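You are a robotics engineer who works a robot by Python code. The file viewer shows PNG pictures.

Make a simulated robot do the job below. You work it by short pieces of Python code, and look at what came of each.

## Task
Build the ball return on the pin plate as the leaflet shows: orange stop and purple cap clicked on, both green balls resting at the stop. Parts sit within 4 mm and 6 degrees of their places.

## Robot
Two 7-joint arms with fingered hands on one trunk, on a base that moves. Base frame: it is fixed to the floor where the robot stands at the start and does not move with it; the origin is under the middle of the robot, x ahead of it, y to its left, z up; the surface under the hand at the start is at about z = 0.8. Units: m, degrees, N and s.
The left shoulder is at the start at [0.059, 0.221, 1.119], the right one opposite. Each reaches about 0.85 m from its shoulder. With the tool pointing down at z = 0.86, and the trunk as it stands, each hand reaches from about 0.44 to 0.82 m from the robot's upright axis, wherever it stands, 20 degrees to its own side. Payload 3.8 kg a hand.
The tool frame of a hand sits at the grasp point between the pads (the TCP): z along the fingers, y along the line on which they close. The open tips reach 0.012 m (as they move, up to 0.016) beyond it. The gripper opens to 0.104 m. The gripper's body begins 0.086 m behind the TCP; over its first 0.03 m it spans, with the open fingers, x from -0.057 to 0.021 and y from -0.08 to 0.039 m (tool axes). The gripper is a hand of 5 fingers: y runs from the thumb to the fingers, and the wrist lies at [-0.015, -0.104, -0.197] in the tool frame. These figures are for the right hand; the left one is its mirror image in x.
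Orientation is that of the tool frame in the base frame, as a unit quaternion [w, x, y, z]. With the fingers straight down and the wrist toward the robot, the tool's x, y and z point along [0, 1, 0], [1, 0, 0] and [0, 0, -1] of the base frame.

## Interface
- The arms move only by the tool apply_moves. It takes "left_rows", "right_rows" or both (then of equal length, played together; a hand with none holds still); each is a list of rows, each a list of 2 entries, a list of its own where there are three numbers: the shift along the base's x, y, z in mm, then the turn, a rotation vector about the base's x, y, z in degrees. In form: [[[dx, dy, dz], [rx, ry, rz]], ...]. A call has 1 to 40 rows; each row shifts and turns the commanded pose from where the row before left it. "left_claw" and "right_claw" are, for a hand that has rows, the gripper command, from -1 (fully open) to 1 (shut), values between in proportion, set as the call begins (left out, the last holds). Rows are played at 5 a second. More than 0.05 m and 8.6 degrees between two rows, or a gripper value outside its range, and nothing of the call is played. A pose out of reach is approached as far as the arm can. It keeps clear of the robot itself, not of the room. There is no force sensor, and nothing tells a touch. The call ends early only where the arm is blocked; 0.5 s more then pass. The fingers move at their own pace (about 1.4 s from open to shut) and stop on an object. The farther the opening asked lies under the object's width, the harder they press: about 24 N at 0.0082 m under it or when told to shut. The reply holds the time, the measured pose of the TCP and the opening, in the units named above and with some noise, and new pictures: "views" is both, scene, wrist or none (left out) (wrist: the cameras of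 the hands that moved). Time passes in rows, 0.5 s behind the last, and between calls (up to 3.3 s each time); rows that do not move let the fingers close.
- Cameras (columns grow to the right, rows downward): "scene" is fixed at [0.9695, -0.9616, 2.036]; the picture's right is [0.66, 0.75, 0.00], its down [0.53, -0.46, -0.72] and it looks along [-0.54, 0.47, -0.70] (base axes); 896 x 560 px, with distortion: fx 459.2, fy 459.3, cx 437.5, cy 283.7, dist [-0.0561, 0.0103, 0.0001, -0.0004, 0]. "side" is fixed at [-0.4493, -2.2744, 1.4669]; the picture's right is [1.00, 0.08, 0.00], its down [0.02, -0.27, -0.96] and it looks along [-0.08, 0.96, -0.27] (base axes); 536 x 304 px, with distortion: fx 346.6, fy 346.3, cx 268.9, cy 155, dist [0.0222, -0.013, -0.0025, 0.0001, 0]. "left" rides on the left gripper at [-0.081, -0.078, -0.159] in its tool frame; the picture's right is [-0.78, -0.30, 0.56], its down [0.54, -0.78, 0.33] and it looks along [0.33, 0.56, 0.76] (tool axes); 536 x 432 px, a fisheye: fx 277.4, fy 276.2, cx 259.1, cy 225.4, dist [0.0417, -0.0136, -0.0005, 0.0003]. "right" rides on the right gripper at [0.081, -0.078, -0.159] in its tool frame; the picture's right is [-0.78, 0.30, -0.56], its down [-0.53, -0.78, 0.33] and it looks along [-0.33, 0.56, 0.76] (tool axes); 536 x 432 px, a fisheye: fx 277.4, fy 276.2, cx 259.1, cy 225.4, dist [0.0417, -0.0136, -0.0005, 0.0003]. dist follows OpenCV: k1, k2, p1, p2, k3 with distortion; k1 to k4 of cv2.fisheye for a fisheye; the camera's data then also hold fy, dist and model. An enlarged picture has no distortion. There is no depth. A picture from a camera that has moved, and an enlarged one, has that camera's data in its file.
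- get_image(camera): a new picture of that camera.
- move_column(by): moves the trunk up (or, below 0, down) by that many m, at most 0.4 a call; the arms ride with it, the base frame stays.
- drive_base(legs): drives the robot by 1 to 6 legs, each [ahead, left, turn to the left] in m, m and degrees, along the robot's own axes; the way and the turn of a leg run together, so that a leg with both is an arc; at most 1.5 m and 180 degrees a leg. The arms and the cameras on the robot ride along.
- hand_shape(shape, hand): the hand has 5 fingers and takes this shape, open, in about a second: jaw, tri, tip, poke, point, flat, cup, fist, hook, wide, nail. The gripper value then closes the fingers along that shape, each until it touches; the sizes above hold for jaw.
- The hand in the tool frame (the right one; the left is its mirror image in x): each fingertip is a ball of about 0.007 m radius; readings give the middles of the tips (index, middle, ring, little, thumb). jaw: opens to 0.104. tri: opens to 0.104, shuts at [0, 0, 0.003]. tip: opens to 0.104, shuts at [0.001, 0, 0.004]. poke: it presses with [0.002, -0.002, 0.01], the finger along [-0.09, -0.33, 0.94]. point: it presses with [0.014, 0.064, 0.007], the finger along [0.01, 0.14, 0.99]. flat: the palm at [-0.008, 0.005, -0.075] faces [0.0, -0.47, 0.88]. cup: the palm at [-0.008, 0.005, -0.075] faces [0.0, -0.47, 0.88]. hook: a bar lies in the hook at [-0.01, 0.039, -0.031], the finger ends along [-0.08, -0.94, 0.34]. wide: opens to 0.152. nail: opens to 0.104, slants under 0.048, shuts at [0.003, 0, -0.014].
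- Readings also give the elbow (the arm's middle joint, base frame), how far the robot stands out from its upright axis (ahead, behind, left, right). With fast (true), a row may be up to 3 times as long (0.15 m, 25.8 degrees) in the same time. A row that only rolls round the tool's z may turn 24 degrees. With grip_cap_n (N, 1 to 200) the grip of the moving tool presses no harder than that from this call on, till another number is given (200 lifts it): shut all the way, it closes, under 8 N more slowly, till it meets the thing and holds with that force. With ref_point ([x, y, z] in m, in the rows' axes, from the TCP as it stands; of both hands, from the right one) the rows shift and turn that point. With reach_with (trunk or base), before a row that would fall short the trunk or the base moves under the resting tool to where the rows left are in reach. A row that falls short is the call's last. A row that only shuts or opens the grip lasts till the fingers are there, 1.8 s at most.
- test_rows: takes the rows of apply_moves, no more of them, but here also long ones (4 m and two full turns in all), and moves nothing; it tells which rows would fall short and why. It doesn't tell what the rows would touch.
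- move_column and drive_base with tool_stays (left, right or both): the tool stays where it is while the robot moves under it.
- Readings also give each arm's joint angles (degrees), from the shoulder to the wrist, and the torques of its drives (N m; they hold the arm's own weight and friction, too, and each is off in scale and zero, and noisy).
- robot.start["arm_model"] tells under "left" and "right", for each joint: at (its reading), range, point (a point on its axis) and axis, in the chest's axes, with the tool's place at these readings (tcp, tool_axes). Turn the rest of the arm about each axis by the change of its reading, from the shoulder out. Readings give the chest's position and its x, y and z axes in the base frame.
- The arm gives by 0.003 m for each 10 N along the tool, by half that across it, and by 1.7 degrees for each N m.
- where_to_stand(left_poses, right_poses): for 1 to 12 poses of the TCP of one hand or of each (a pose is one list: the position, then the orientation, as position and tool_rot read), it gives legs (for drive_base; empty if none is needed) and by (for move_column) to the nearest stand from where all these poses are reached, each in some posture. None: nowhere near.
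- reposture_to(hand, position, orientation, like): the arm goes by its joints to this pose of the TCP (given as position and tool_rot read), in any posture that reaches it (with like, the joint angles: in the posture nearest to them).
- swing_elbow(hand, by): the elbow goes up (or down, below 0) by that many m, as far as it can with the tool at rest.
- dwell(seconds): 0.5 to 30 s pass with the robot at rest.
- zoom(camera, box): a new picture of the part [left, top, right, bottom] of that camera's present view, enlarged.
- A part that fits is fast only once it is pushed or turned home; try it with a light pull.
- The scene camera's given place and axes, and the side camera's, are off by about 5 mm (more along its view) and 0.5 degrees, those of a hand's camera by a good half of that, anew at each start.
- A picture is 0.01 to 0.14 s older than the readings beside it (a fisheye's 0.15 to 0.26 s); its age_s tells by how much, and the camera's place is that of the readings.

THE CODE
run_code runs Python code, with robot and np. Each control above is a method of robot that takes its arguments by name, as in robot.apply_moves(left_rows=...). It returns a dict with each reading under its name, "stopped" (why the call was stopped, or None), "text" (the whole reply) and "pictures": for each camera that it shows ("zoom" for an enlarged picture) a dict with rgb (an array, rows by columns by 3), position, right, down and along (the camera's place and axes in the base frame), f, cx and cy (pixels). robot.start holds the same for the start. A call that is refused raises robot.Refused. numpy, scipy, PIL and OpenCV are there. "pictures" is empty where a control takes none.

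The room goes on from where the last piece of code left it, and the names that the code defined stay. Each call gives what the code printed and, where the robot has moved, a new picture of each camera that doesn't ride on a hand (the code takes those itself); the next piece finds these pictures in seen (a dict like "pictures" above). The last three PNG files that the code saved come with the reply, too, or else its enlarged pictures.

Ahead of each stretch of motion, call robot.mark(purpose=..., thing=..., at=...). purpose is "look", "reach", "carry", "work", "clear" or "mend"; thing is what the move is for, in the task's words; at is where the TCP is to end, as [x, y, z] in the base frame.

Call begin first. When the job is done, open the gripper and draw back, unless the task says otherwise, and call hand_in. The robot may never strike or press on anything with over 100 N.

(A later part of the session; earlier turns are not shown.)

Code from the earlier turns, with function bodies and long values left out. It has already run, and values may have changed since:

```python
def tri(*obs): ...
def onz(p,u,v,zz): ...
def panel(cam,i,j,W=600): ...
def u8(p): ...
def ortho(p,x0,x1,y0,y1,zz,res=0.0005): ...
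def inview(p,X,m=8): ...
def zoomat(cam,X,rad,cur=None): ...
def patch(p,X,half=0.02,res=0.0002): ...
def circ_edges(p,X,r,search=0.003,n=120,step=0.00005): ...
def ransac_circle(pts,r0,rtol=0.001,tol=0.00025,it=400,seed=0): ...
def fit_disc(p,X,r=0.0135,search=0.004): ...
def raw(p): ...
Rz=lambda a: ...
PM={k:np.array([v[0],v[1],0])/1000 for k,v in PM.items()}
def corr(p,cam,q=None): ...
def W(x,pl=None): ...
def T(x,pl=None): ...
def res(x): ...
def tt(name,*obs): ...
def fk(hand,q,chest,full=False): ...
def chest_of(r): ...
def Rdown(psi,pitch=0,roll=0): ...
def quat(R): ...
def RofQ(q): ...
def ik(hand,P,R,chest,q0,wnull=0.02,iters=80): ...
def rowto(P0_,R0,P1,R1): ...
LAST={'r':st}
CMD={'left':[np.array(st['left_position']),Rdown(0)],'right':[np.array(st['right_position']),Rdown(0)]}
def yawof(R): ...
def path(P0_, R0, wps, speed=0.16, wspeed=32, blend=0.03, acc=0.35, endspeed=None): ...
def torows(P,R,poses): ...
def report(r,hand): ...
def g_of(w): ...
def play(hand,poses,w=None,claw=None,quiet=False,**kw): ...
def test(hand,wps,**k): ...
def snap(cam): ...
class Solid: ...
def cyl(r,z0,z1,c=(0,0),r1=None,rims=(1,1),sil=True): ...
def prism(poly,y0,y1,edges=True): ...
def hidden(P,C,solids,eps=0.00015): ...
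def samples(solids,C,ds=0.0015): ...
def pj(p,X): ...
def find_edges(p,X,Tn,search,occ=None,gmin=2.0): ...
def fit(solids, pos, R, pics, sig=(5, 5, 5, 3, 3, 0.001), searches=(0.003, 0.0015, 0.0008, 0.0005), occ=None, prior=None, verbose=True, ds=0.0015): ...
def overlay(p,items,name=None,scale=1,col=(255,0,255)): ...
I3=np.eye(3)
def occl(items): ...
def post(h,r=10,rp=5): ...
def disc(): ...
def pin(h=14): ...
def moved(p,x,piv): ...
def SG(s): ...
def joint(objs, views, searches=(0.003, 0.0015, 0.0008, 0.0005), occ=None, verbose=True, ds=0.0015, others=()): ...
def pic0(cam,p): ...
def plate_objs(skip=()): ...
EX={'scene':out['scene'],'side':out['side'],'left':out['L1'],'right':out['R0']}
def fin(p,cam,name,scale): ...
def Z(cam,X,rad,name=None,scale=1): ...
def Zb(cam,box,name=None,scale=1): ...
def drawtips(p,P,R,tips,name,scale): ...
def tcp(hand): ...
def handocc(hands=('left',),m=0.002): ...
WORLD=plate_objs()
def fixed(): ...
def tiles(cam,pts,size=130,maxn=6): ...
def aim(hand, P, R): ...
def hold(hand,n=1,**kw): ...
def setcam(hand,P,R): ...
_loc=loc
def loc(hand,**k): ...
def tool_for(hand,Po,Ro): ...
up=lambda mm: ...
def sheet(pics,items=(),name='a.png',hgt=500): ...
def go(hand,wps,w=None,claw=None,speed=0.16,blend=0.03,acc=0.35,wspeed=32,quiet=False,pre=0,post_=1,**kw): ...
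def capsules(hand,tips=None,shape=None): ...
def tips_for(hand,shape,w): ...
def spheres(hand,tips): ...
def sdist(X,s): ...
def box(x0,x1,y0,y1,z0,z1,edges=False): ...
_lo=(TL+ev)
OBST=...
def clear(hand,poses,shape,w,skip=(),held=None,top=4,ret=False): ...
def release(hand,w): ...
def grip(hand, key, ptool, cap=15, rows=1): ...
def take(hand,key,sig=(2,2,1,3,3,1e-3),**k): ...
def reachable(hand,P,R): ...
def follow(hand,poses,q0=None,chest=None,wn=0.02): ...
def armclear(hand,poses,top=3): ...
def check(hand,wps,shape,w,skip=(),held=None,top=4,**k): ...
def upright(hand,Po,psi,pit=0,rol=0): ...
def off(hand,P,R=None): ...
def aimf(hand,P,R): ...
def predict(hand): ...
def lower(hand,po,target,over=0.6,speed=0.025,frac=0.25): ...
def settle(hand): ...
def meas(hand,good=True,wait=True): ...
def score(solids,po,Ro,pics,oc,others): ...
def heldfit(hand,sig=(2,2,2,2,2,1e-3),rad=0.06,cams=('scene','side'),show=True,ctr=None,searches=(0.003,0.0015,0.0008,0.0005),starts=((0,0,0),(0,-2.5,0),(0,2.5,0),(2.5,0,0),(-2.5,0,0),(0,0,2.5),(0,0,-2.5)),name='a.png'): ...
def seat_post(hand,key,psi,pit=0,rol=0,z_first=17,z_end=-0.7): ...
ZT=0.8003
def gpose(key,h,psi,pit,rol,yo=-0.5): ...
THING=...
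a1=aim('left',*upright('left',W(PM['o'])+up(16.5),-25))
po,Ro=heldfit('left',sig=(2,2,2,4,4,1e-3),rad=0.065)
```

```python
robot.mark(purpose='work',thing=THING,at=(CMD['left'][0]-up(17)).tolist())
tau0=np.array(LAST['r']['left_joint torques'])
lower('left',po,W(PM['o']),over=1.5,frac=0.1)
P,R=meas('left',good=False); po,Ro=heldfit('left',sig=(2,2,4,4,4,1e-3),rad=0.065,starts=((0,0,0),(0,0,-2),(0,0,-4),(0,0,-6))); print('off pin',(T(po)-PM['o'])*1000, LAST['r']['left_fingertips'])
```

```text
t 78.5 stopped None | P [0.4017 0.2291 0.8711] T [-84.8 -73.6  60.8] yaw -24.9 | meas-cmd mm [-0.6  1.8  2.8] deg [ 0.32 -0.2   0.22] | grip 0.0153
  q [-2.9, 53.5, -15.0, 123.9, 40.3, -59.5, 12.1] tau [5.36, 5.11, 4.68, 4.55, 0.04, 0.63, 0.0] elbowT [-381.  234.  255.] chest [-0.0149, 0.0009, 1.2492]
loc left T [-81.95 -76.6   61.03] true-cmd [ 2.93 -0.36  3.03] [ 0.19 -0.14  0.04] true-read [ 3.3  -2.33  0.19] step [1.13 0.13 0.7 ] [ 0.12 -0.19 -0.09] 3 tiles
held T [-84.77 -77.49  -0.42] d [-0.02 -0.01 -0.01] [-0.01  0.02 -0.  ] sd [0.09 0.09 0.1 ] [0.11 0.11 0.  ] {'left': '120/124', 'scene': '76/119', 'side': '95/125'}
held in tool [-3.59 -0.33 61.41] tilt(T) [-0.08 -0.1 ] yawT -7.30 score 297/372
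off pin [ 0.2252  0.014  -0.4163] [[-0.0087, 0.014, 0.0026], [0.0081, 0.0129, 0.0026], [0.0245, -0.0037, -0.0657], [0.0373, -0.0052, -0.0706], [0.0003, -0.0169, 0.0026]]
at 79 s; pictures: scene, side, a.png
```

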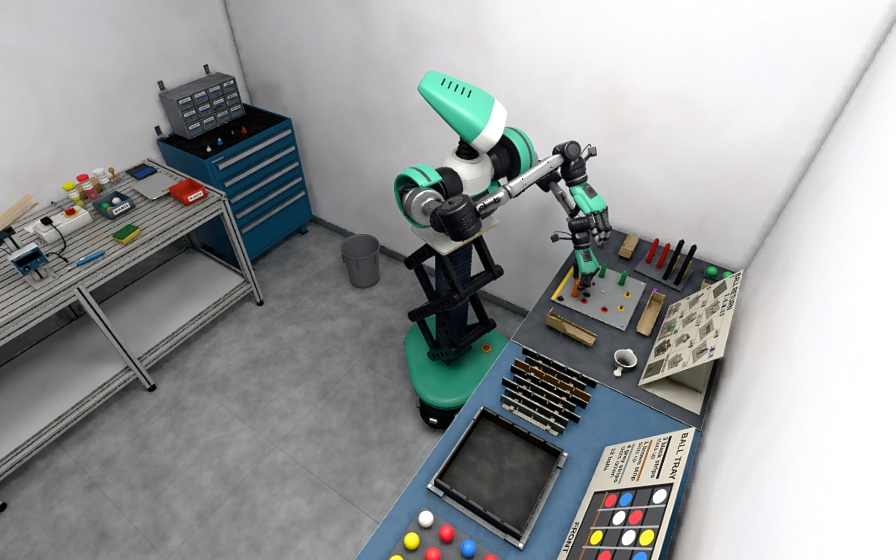

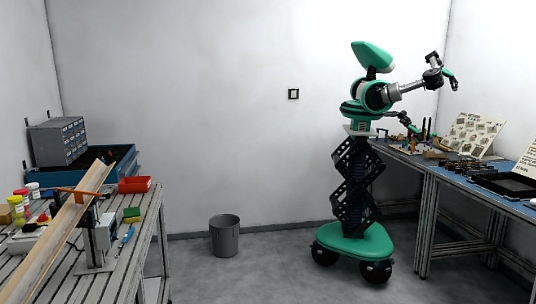

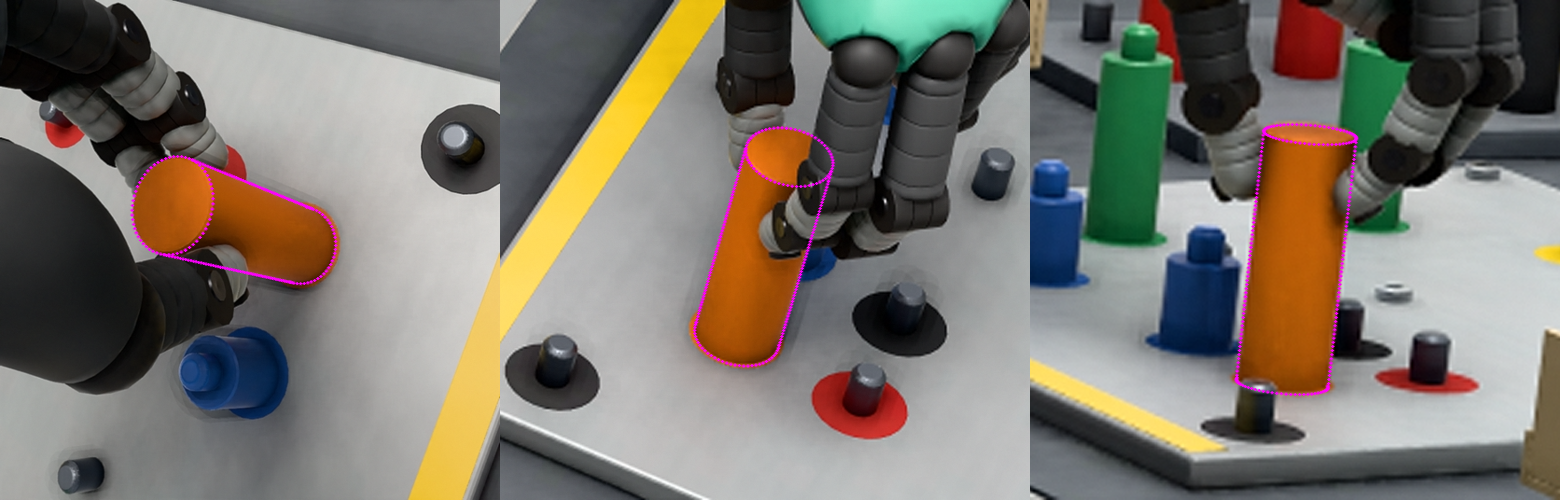

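```python
def force(hand,tau0):
    r=LAST['r']; p,Rc,pts,axs=fk(hand,r[hand+'_joint angles'],chest_of(r),True)
    Jv=np.cross(axs,p-pts); return np.linalg.lstsq(Jv,-(np.array(r[hand+'_joint torques'])-tau0),rcond=None)[0]
Pn,Rn=CMD['left'][0]+up(1.2),CMD['left'][1]
go('left',[(Pn-up(6.5),Rn)],speed=0.015,acc=0.2,post_=0); settle('left'); print('F',force('left',tau0).round(1))
P,R=loc('left'); po,Ro=heldfit('left',sig=(2,2,4,4,4,1e-3),rad=0.065,starts=((0,0,0),(0,0,-2),(0,0,-4)),name='b.png'); print('off pin',(T(po)-PM['o'])*1000, LAST['r']['left_fingertips'])
```

```text
t 79.9 stopped None | P [0.4026 0.2278 0.871 ] T [-84.2 -75.1  60.7] yaw -25.2 | meas-cmd mm [0.3 0.5 8. ] deg [-0.07 -0.44 -0.04] | grip 0.0148
  q [-2.8, 53.5, -15.0, 123.5, 40.8, -58.8, 11.3] tau [2.93, 4.75, 1.94, 2.59, 0.58, 0.06, 0.02] elbowT [-380.  236.  255.] chest [-0.0163, -0.0002, 1.2481]
F [-2.4  3.7 12.7]
loc left T [-81.47 -76.9   60.45] true-cmd [ 3.47 -0.52  7.75] [ 0.17 -0.39 -0.  ] true-read [ 3.14 -1.09 -0.29] step [ 0.64  0.39 -0.31] [ 0.1  -0.45 -0.13] 3 tiles
held T [-84.77 -77.48  -0.37] d [-0.01  0.01 -0.01] [ 0.    0.02 -0.  ] sd [0.09 0.09 0.11] [0.11 0.12 0.  ] {'left': '116/123', 'scene': '77/118', 'side': '102/128'}
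held in tool [-3.74 -1.15 60.78] tilt(T) [-0.07 -0.16] yawT -7.35 score 295/371
off pin [ 0.2266  0.0234 -0.3693] [[-0.0087, 0.014, 0.0026], [0.0081, 0.0129, 0.0026], [0.0245, -0.0037, -0.0657], [0.0373, -0.0052, -0.0706], [0.0003, -0.0169, 0.0026]]
at 80 s; pictures: scene, side, b.png
```

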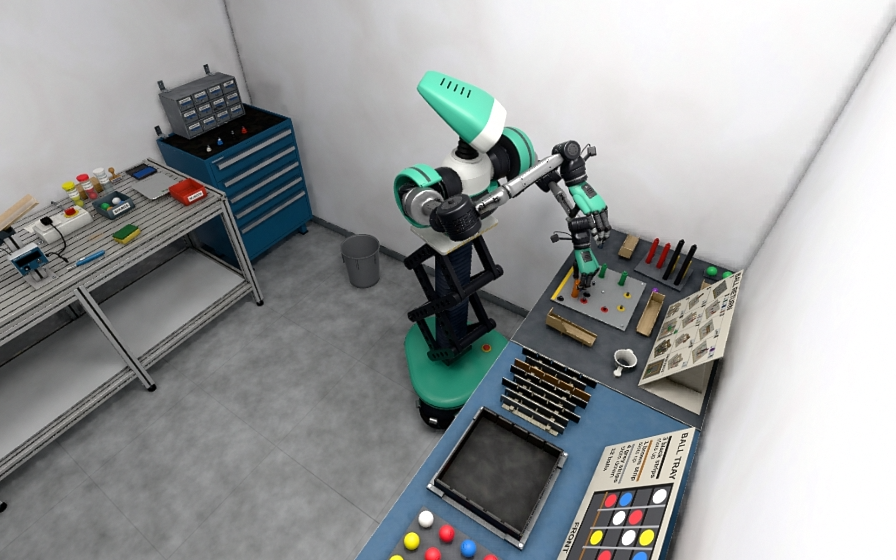

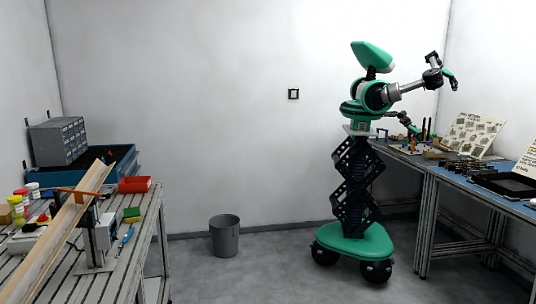

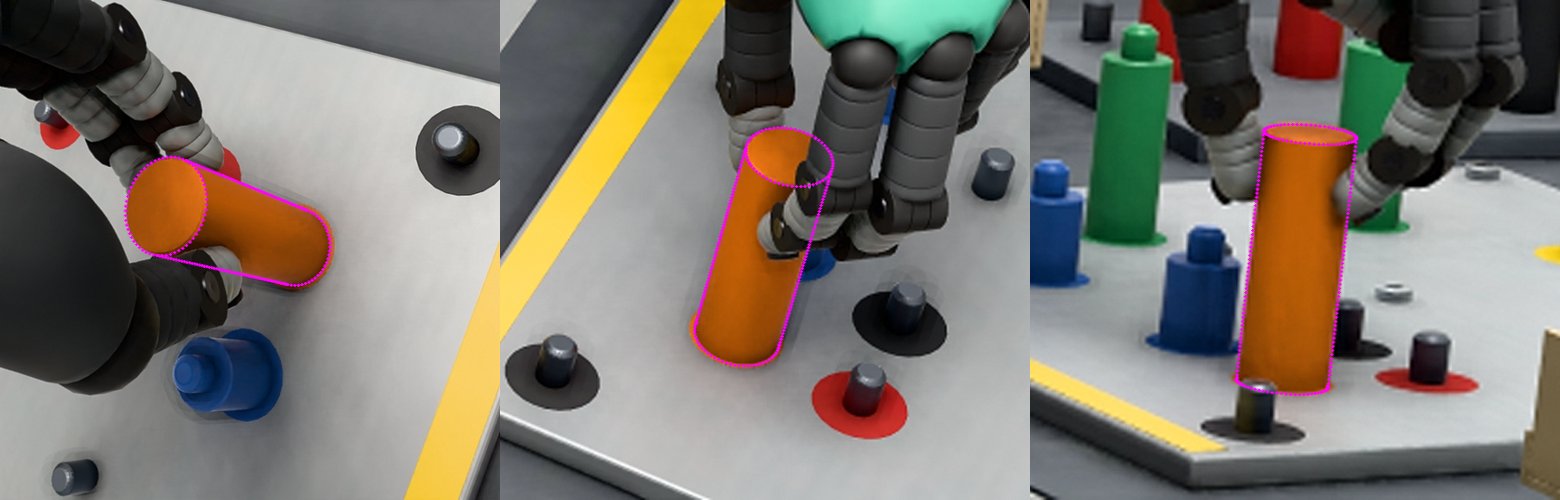

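```python
go('left',[(Pn+up(4.5),Rn)],speed=0.02,acc=0.2,post_=0); settle('left'); print('F',force('left',tau0).round(1))
P,R=loc('left'); po,Ro=heldfit('left',sig=(2,2,4,4,4,1e-3),rad=0.065,starts=((0,0,0),(0,0,-2),(0,0,2)),name='b.png'); print('off pin',(T(po)-PM['o'])*1000, LAST['r']['left_fingertips'])
```

```text
t 81.4 stopped None | P [0.4027 0.2287 0.8723] T [-83.9 -74.3  62. ] yaw -25.2 | meas-cmd mm [ 0.4  1.4 -1.7] deg [ 0.23  0.15 -0.03] | grip 0.0141
  q [-3.0, 53.9, -14.7, 124.1, 41.1, -59.5, 11.7] tau [7.82, 5.88, 6.84, 7.82, 0.7, 1.03, 0.17] elbowT [-380.  237.  257.] chest [-0.0132, 0.0006, 1.2486]
F [ 2.2  2.3 -5.5]
loc left T [-82.39 -76.22  61.7 ] true-cmd [ 2.4 -0.1 -2. ] [0.23 0.03 0.01] true-read [ 1.97 -1.47 -0.43] step [-0.8  -0.   -0.32] [ 0.14 -0.01 -0.12] 3 tiles
held T [-84.77 -77.5   -0.43] d [ 0.13 -0.01 -0.4 ] [-0.08 -0.2   0.  ] sd [0.09 0.09 0.11] [0.11 0.12 0.  ] {'left': '118/124', 'scene': '76/118', 'side': '87/124'}
held in tool [-3.57  0.48 62.09] tilt(T) [-0.2  -0.06] yawT -7.33 score 293/377
off pin [ 0.2333  0.0004 -0.4336] [[-0.0091, 0.0138, 0.0036], [0.0083, 0.0137, 0.004], [0.0245, -0.0037, -0.0657], [0.0373, -0.0052, -0.0706], [0.0003, -0.0169, 0.0026]]
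at 82 s; pictures: scene, side, b.png
```

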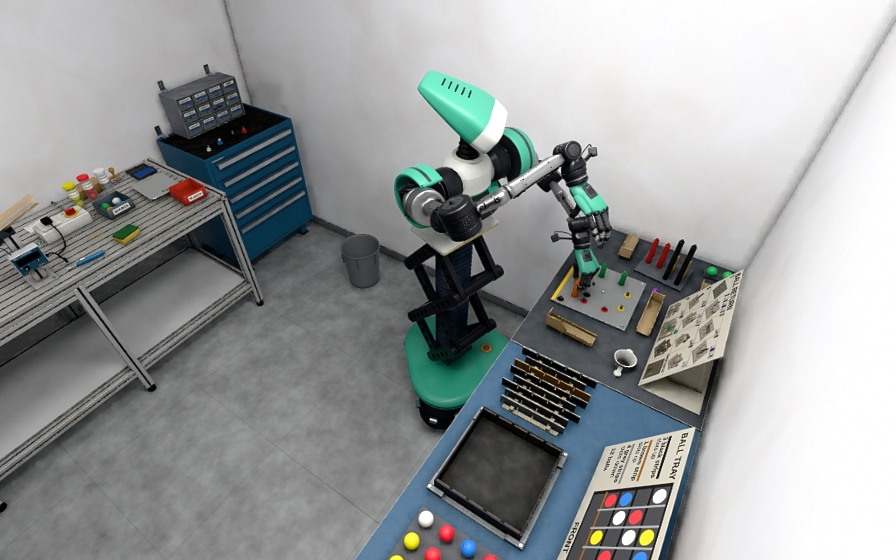

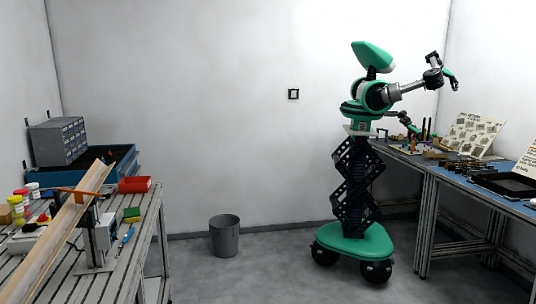

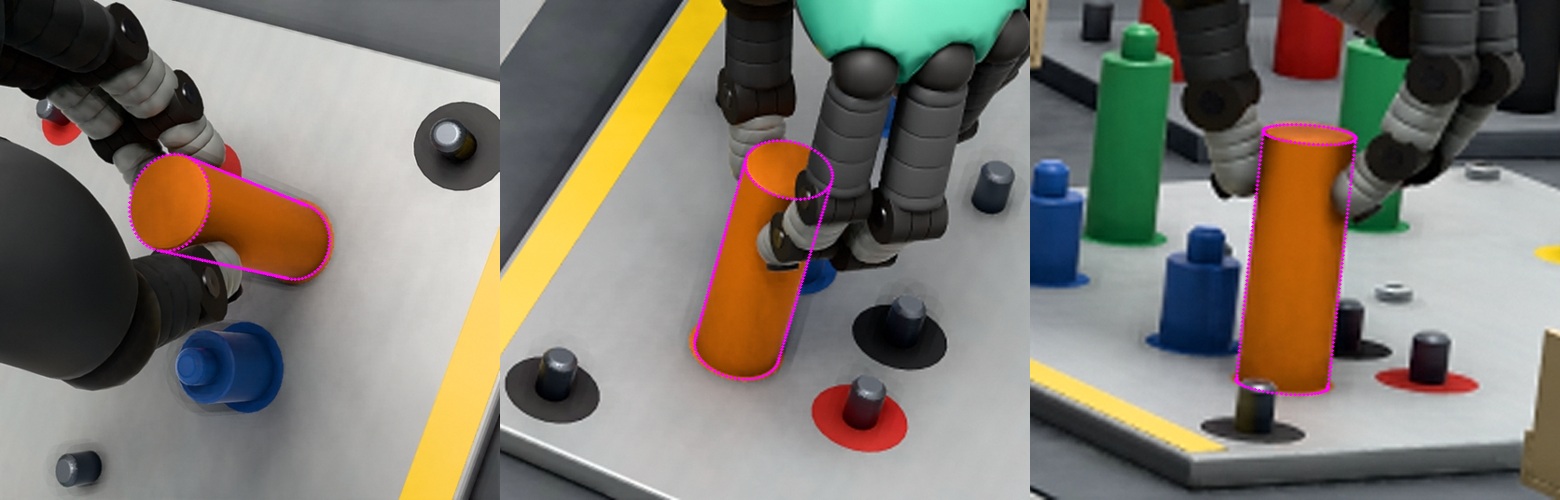

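```python
WORLD['STOP']=dict(s=[cyl(12,0,71.6)],p=W(PM['o']),R=I3); WORLD.pop('pin_o')
def chute(L=172.5,hw=23.7,z0=25.4,sl=0.07,hwall=14.6,H=67.4,t=3,xa=53.5,xb=79,rb=13):
    zb=lambda x:z0-sl*x
    return [prism([(0,zb(0)),(L,zb(L)),(L,zb(L)+t),(0,zb(0)+t)],-hw+t,hw-t),
            prism([(0,zb(0)),(L,zb(L)),(L,zb(L)+hwall),(0,zb(0)+hwall)],hw-t,hw),
            prism([(xb,zb(xb)),(L,zb(L)),(L,zb(L)+hwall),(xb,zb(xb)+hwall)],-hw,-hw+t),
            prism([(0,zb(0)),(xb,zb(xb)),(xb,zb(xb)+hwall),(xa,H),(0,H)],-hw,-hw+t),
            prism([(0,zb(0)),(t,zb(t)),(t,H),(0,H)],-hw+t,hw-t),
            box(61.5,65.5,-23,23,0,zb(63.5),True),box(141.5,145.5,-23,23,0,zb(143.5),True),
            cyl(rb,0,zb(63.5),c=(63.5,0),rims=(0,0),sil=False),cyl(rb,0,zb(143.5),c=(143.5,0),rims=(0,0),sil=False)]
CH=chute()
EX['right']=np.zeros(6); P,R=_loc('right')
cC=(np.array([0.4182,0.0435,ZT]),Rz(np.radians(14.4))); ctr=cC[0]+cC[1]@[0.086,0,0.03]
pics=[Z('right',ctr,0.1),Z('scene',ctr,0.075),Z('side',ctr,0.075)]
o=joint({'C':dict(s=CH,p=cC[0],R=cC[1],sig=(3,3,.3,.1,.1,2))},{p['cam']:dict(pics=[p]) for p in pics}); cC=o['C']
overlay(pics[0],[(CH,*cC)],'a.png',2.2);overlay(pics[1],[(CH,*cC)],'b.png',1.6);overlay(pics[2],[(CH,*cC)],'c.png',2.6);
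```

```text
loc right T [ -63.21 -294.82  462.67] true-cmd [1.06 1.12 0.53] [ 0.06 -0.13  0.09] true-read [-0.84  0.62  2.03] step [-0.79 -1.42 -0.06] [-0.12  0.06 -0.02] 2 tiles
C T [-117.63 -257.24  -10.31] d [-0.02 -0.19 -0.35] [ 0.11  0.09 -0.07] sd [0.04 0.07 0.06] [0.05 0.03 0.03] {'right': '532/997', 'scene': '588/978', 'side': '330/732'}
at 82 s; pictures: a.png, b.png, c.png
```

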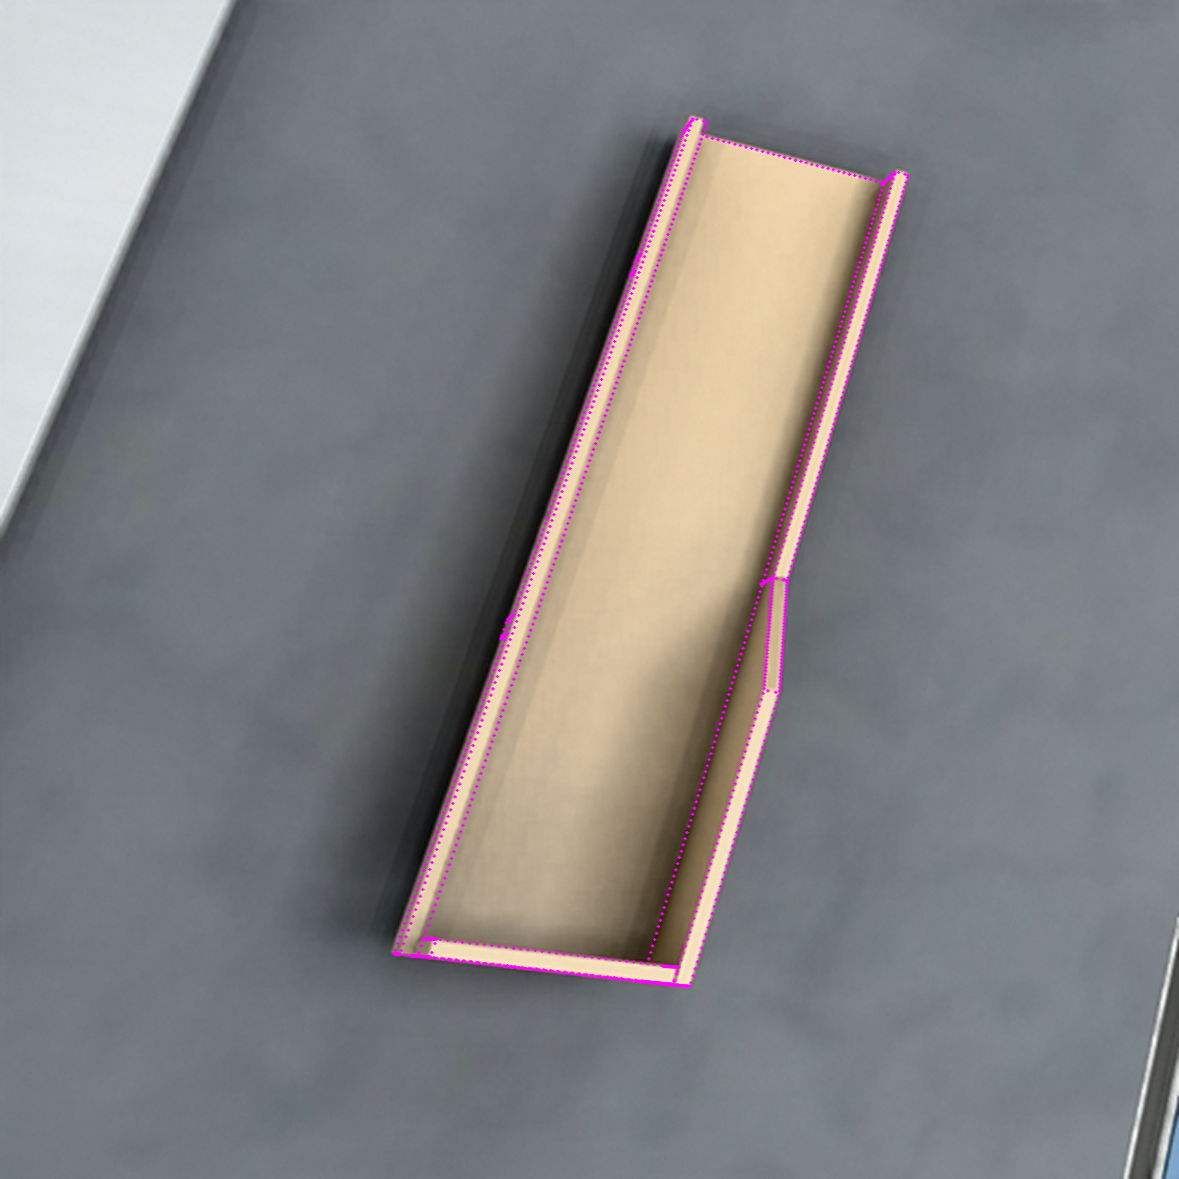

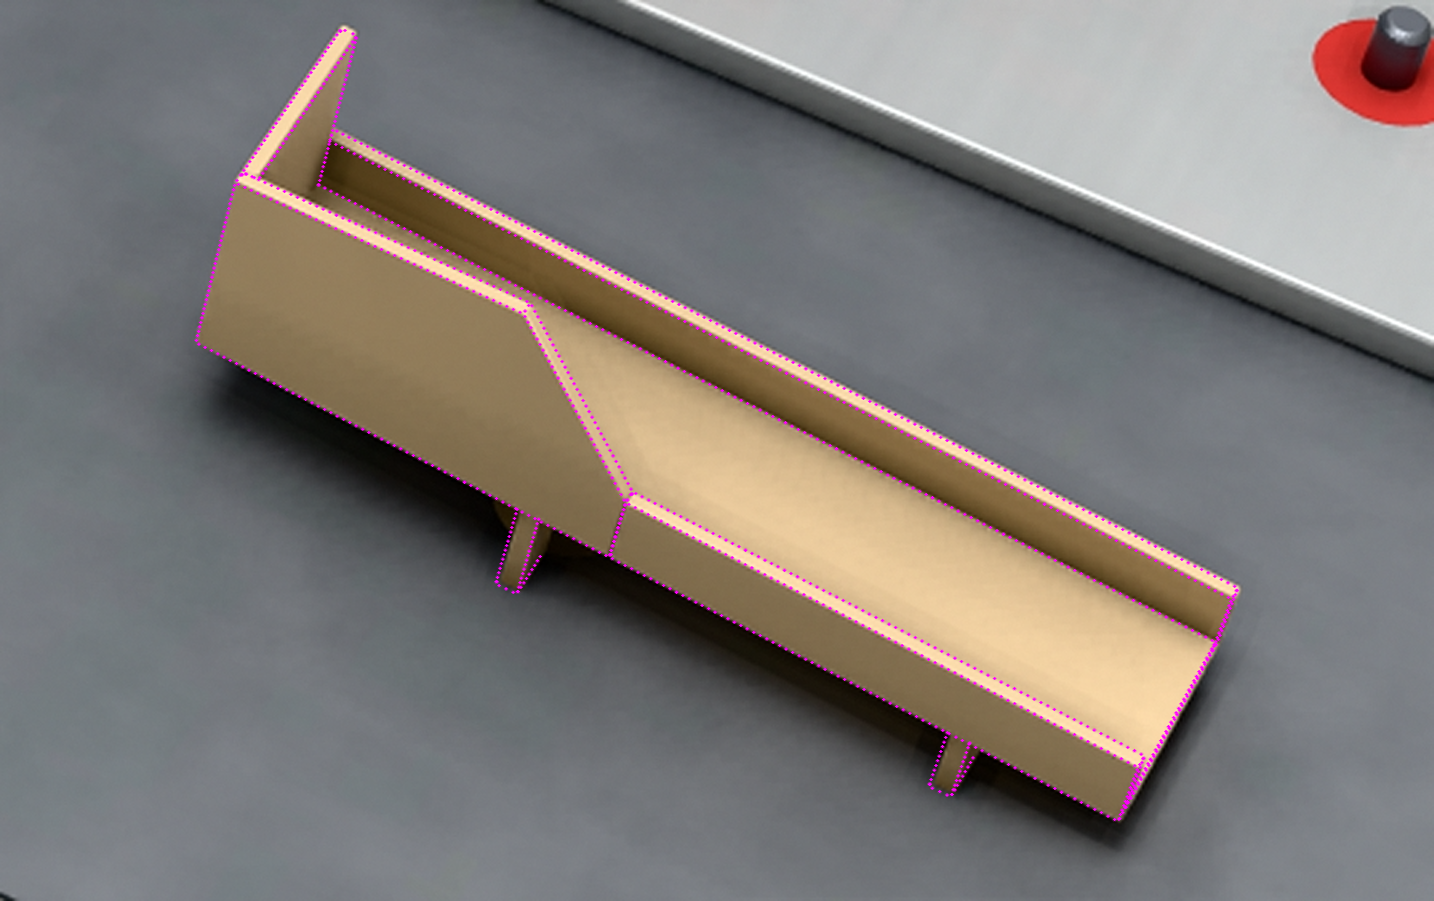

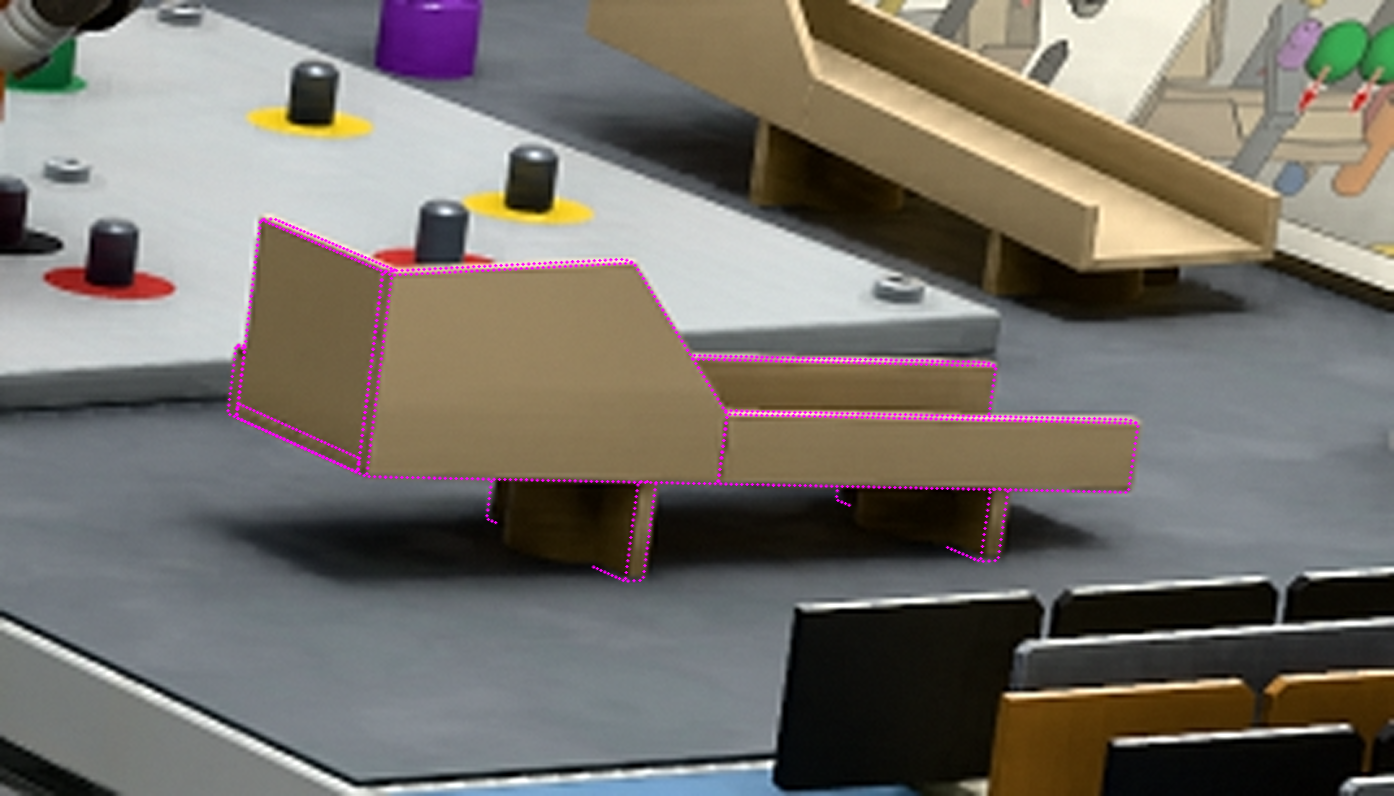

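```python
def chute(L=172.5,hw=23.7,z0=25.4,sl=0.07,hwall=14.6,H=67.4,t=3,xa=53.5,xb=79,xs=63.5,rw=23,rt=2,tf=3,rb=13):
    zb=lambda x:z0-sl*x
    S=[prism([(0,zb(0)),(L,zb(L)),(L,zb(L)+tf),(0,zb(0)+tf)],-hw+t,hw-t),
            prism([(0,zb(0)),(L,zb(L)),(L,zb(L)+hwall),(0,zb(0)+hwall)],hw-t,hw),
            prism([(xb,zb(xb)),(L,zb(L)),(L,zb(L)+hwall),(xb,zb(xb)+hwall)],-hw,-hw+t),
            prism([(0,zb(0)),(xb,zb(xb)),(xb,zb(xb)+hwall),(xa,H),(0,H)],-hw,-hw+t),
            prism([(0,zb(0)),(t,zb(t)),(t,H),(0,H)],-hw+t,hw-t),
            box(xs-rt,xs+rt,-rw,rw,0,zb(xs),True),box(xs+80-rt,xs+80+rt,-rw,rw,0,zb(xs+80),True),
            cyl(rb,0,zb(xs),c=(xs,0),rims=(0,0),sil=False),cyl(rb,0,zb(xs+80),c=(xs+80,0),rims=(0,0),sil=False)]
    S[0].E=[e for e in S[0].E if e not in ((0,1),(4,5))]
    return S
par=dict(L=172.5,hw=23.7,z0=25.4,sl=0.07,hwall=14.6,H=67.4,t=3,xa=53.5,xb=79,xs=63.5,rw=23,rt=2,tf=3)
noocc=lambda X,C:np.zeros(len(X),bool)
def sc_(par,pose):
    S=chute(**par); s=0
    for p in pics[:2]:
        Pm,Tn=samples(S,(p['position']-pose[0])@pose[1],0.001); X=Pm@pose[1].T+pose[0]
        ok,e,nn,ppm,wt=find_edges(p,X,Tn@pose[1].T,0.0008); r_=((pj(p,X)-e)*nn).sum(1)/ppm
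        s+=(ok*wt*(np.exp(-0.5*(r_/0.0003)**2)-0.5)).sum()
    return s
for rnd in range(3):
    for k in par:
        stp=0.001 if k=='sl' else 0.15
        vals=[par[k]+stp*i for i in (-4,-2,-1,0,1,2,4)]; ss=[sc_(dict(par,**{k:v}),cC) for v in vals]; par[k]=round(vals[int(np.argmax(ss))],3)
    cC=joint({'C':dict(s=chute(**par),p=cC[0],R=cC[1],sig=(3,3,.3,.1,.1,2))},{p['cam']:dict(pics=[p]) for p in pics},searches=(0.0008,0.0005))['C']; print(par)
```

```text
C T [-117.67 -257.15  -10.45] d [-0.06  0.08 -0.14] [0.   0.02 0.06] sd [0.03 0.07 0.05] [0.05 0.03 0.03] {'right': '642/993', 'scene': '923/1005', 'side': '289/750'}
{'L': 173.1, 'hw': 23.85, 'z0': 25.55, 'sl': 0.071, 'hwall': 14.75, 'H': 67.7, 't': 3.0, 'xa': 53.2, 'xb': 78.4, 'xs': 63.8, 'rw': 22.4, 'rt': 1.85, 'tf': 2.85}
C T [-117.66 -257.05  -10.51] d [-0.02  0.09 -0.06] [-0.07  0.01 -0.01] sd [0.03 0.06 0.06] [0.05 0.03 0.03] {'right': '846/1027', 'scene': '900/993', 'side': '278/741'}
{'L': 173.1, 'hw': 24.0, 'z0': 25.4, 'sl': 0.07, 'hwall': 14.75, 'H': 67.85, 't': 3.0, 'xa': 53.5, 'xb': 78.4, 'xs': 63.8, 'rw': 23.0, 'rt': 1.85, 'tf': 2.7}
C T [-117.66 -257.09  -10.54] d [ 0.01 -0.03 -0.02] [-0.09 -0.03  0.  ] sd [0.03 0.06 0.06] [0.05 0.03 0.03] {'right': '891/1026', 'scene': '916/990', 'side': '261/739'}
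{'L': 173.1, 'hw': 24.0, 'z0': 25.4, 'sl': 0.07, 'hwall': 14.75, 'H': 67.85, 't': 2.85, 'xa': 53.5, 'xb': 78.4, 'xs': 63.8, 'rw': 23.0, 'rt': 1.85, 'tf': 2.55}
at 82 s; pictures: none, as the robot has not moved
```

```python
CH=chute(L=173,hw=24,z0=25.0,sl=0.07,hwall=14.8,H=67.4,t=3,xa=53.5,xb=78.6,xs=64,rw=22.7,rt=1.9,tf=2.8)
cC=joint({'C':dict(s=CH,p=cC[0]+up(.5),R=cC[1],sig=(3,3,.3,.1,.1,2))},{p['cam']:dict(pics=[p]) for p in pics},searches=(0.0008,0.0005))['C']
A=Z('scene',W([0.18,0.02,0.02]),0.11,'a.png',1.4); B=Z('side',W([0.18,0.02,0.02]),0.08,'b.png',2.4); C=Z('right',W([0.18,0.02,0.02]),0.13,'c.png',2)
```

```text
C T [-117.71 -257.13  -10.1 ] d [-0.04 -0.06 -0.07] [-0.    0.03  0.01] sd [0.03 0.06 0.06] [0.05 0.03 0.03] {'right': '847/1017', 'scene': '901/989', 'side': '282/738'}
at 82 s; pictures: a.png, b.png, c.png
```

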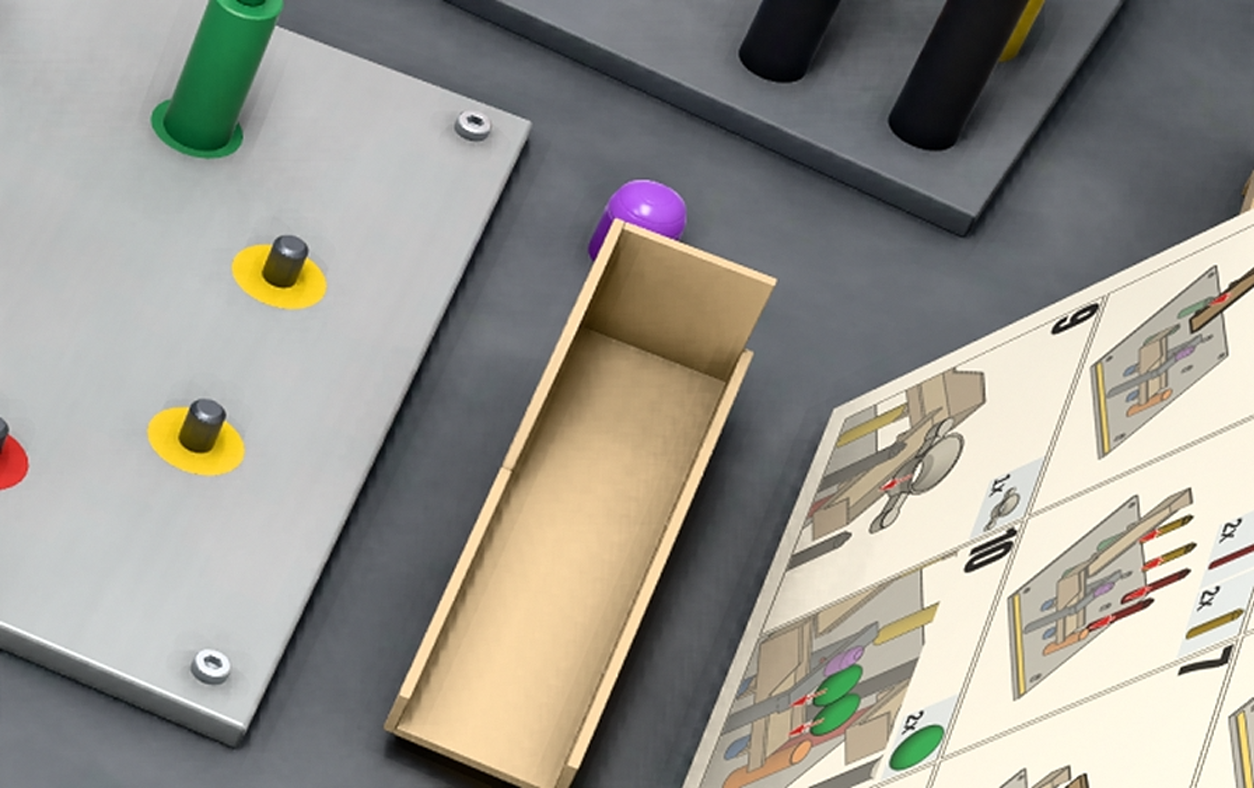

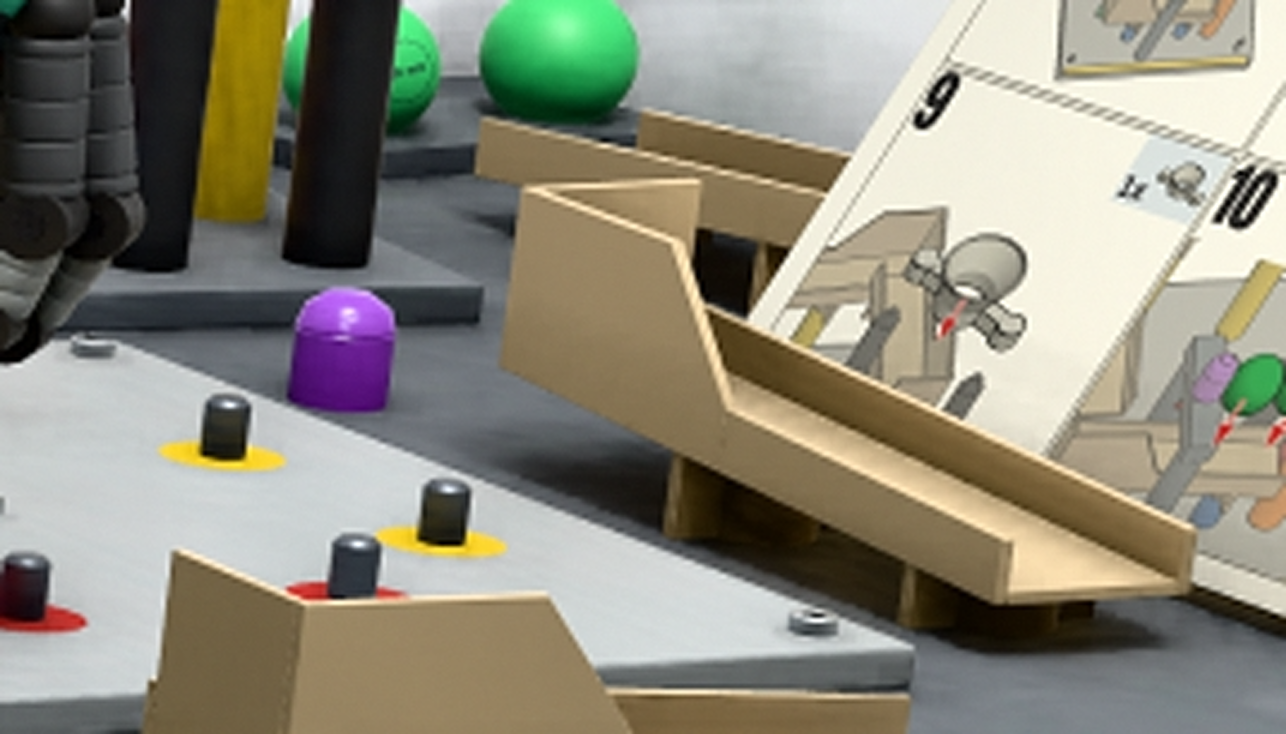

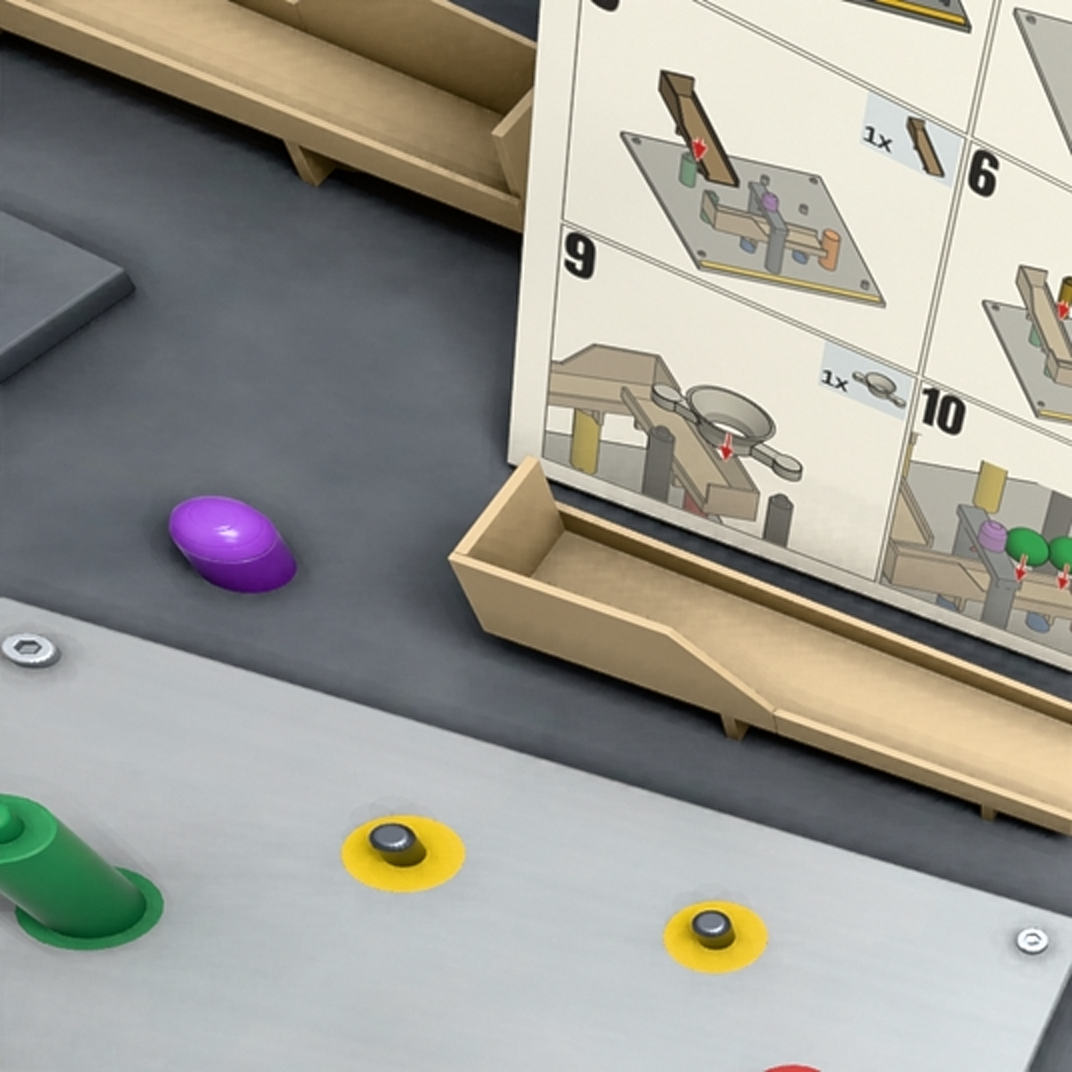

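```python
def init2(pa,la,pb,lb):
    d=pb-pa; l=(np.array(lb)-la)/1000; an=np.arctan2(d[1],d[0])-np.arctan2(l[1],l[0]); p=pa-Rz(an)@np.array(la)/1000; p[2]=ZT; return p,Rz(an)
cB=init2(tt('btr',(A,615,219),(B,525,188),(C,449,556)),(0,-24,67.4),tt('frt',(A,398,695),(B,1003,541)),(173,-24,27.7))
o=joint({'B':dict(s=CH,p=cB[0],R=cB[1],sig=(3,3,.3,.1,.1,2))},{p['cam']:dict(pics=[p]) for p in (A,B,C)}); cB=o['B']
LC=tt('leaflet foot',(A,833,409),(C,509,462))
ct=tt('cap top',(A,648,192),(B,346,291),(C,219,520)); cs=tt('cap rim',(B,343,333),(C,226,533))
cap_s=[cyl(12,0,17.5),cyl(12,17.5,27,r1=5,rims=(0,0))]
o=joint({'cap':dict(s=cap_s,p=np.r_[cs[:2],ZT],R=I3,sig=(3,3,.3,.1,.1,1e-3))},{p['cam']:dict(pics=[p]) for p in (A,B,C)},others=[(CH,*cB)]); capP=o['cap'][0]
sheet([C,A,B],[(CH,*cB),(cap_s,capP,I3)],'a.png')
pA=[Z('scene',W([0.0,0.32,0.02]),0.1),Z('side',W([0.0,0.32,0.02]),0.08)]
cA=init2(np.array([0.3872,0.5477,0.867]),(0,21,67.4),W([-0.013,0.407,0.018]),(173,24,27.7))
o=joint({'A':dict(s=CH,p=cA[0],R=cA[1],sig=(3,3,.3,.1,.1,3))},{p['cam']:dict(pics=[p]) for p in pA},searches=(0.006,0.003,0.0015,0.0008,0.0005)); cA=o['A']
sheet(pA,[(CH,*cA)],'b.png')
cD=init2(np.array([0.6991,0.6696,0.8273]),(173,24,27.7),tt('D rib',(C,316,184),(B,760,292)) if False else onz(C,316,184,ZT),(64,22.7,0))
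pD=[Z('right',W([0.33,0.18,0.02]),0.13),Z('side',W([0.33,0.2,0.02]),0.08),Z('scene',W([0.33,0.24,0.02]),0.06)]
o=joint({'D':dict(s=CH,p=cD[0],R=cD[1],sig=(3,3,.3,.1,.1,3))},{p['cam']:dict(pics=[p]) for p in pD},searches=(0.005,0.003,0.0015,0.0008,0.0005),others=[(CH,*cB),(OBST['leaflet']['s'],OBST['leaflet']['p'],OBST['leaflet']['R'])]); cD=o['D']
sheet(pD,[(CH,*cD)],'c.png')
hd=lambda R:np.degrees(np.arctan2(R[1,0],R[0,0]))
print([round(hd(c[1]),2) for c in (cA,cB,cC,cD)], T(_lo)*1000)
```

```text
btr W [0.6084 0.4084 0.8678] T [161.7  45.1  57.5] [0.5, 0.4, 0.5]
frt W [0.6532 0.2413 0.8279] T [ 161.1 -127.9   17.6] [0.0, 0.0]
B T [184.98  45.3   -9.95] d [-0.82  0.09  0.01] [-0.04 -0.09  0.23] sd [0.04 0.05 0.05] [0.02 0.04 0.02] {'scene': '1007/1289', 'side': '677/921', 'right': '705/847'}
leaflet foot W [0.6719 0.4559 0.8062] T [235.5  74.3  -4.1] [0.1, 0.1]
cap top W [0.5964 0.4725 0.828 ] T [167.  110.2  17.7] [0.3, 0.4, 0.6]
cap rim W [0.5978 0.4753 0.817 ] T [169.1 112.5   6.7] [0.2, 0.2]
cap T [169.95 112.24  -9.88] d [ 0.9  -0.04  0.09] [-0. -0. -0.] sd [0.08 0.16 0.13] [0.1 0.1 0. ] {'scene': '26/29', 'side': '23/53', 'right': '37/64'}
A T [  4.69 235.71 -10.29] d [-0.78 -1.52 -0.33] [-0.12 -0.06  1.92] sd [0.08 0.12 0.07] [0.04 0.07 0.05] {'scene': '445/784', 'side': '328/947'}
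D T [340.37 100.67 -10.4 ] d [-0.27  0.41 -0.44] [-0.11 -0.06  0.38] sd [0.14 0.12 0.15] [0.06 0.07 0.06] {'right': '641/768', 'side': '84/299', 'scene': '137/149'}
[np.float64(105.41), np.float64(-74.78), np.float64(14.39), np.float64(105.17)] [233.375   73.4242  -9.9611]
at 82 s; pictures: a.png, b.png, c.png
```

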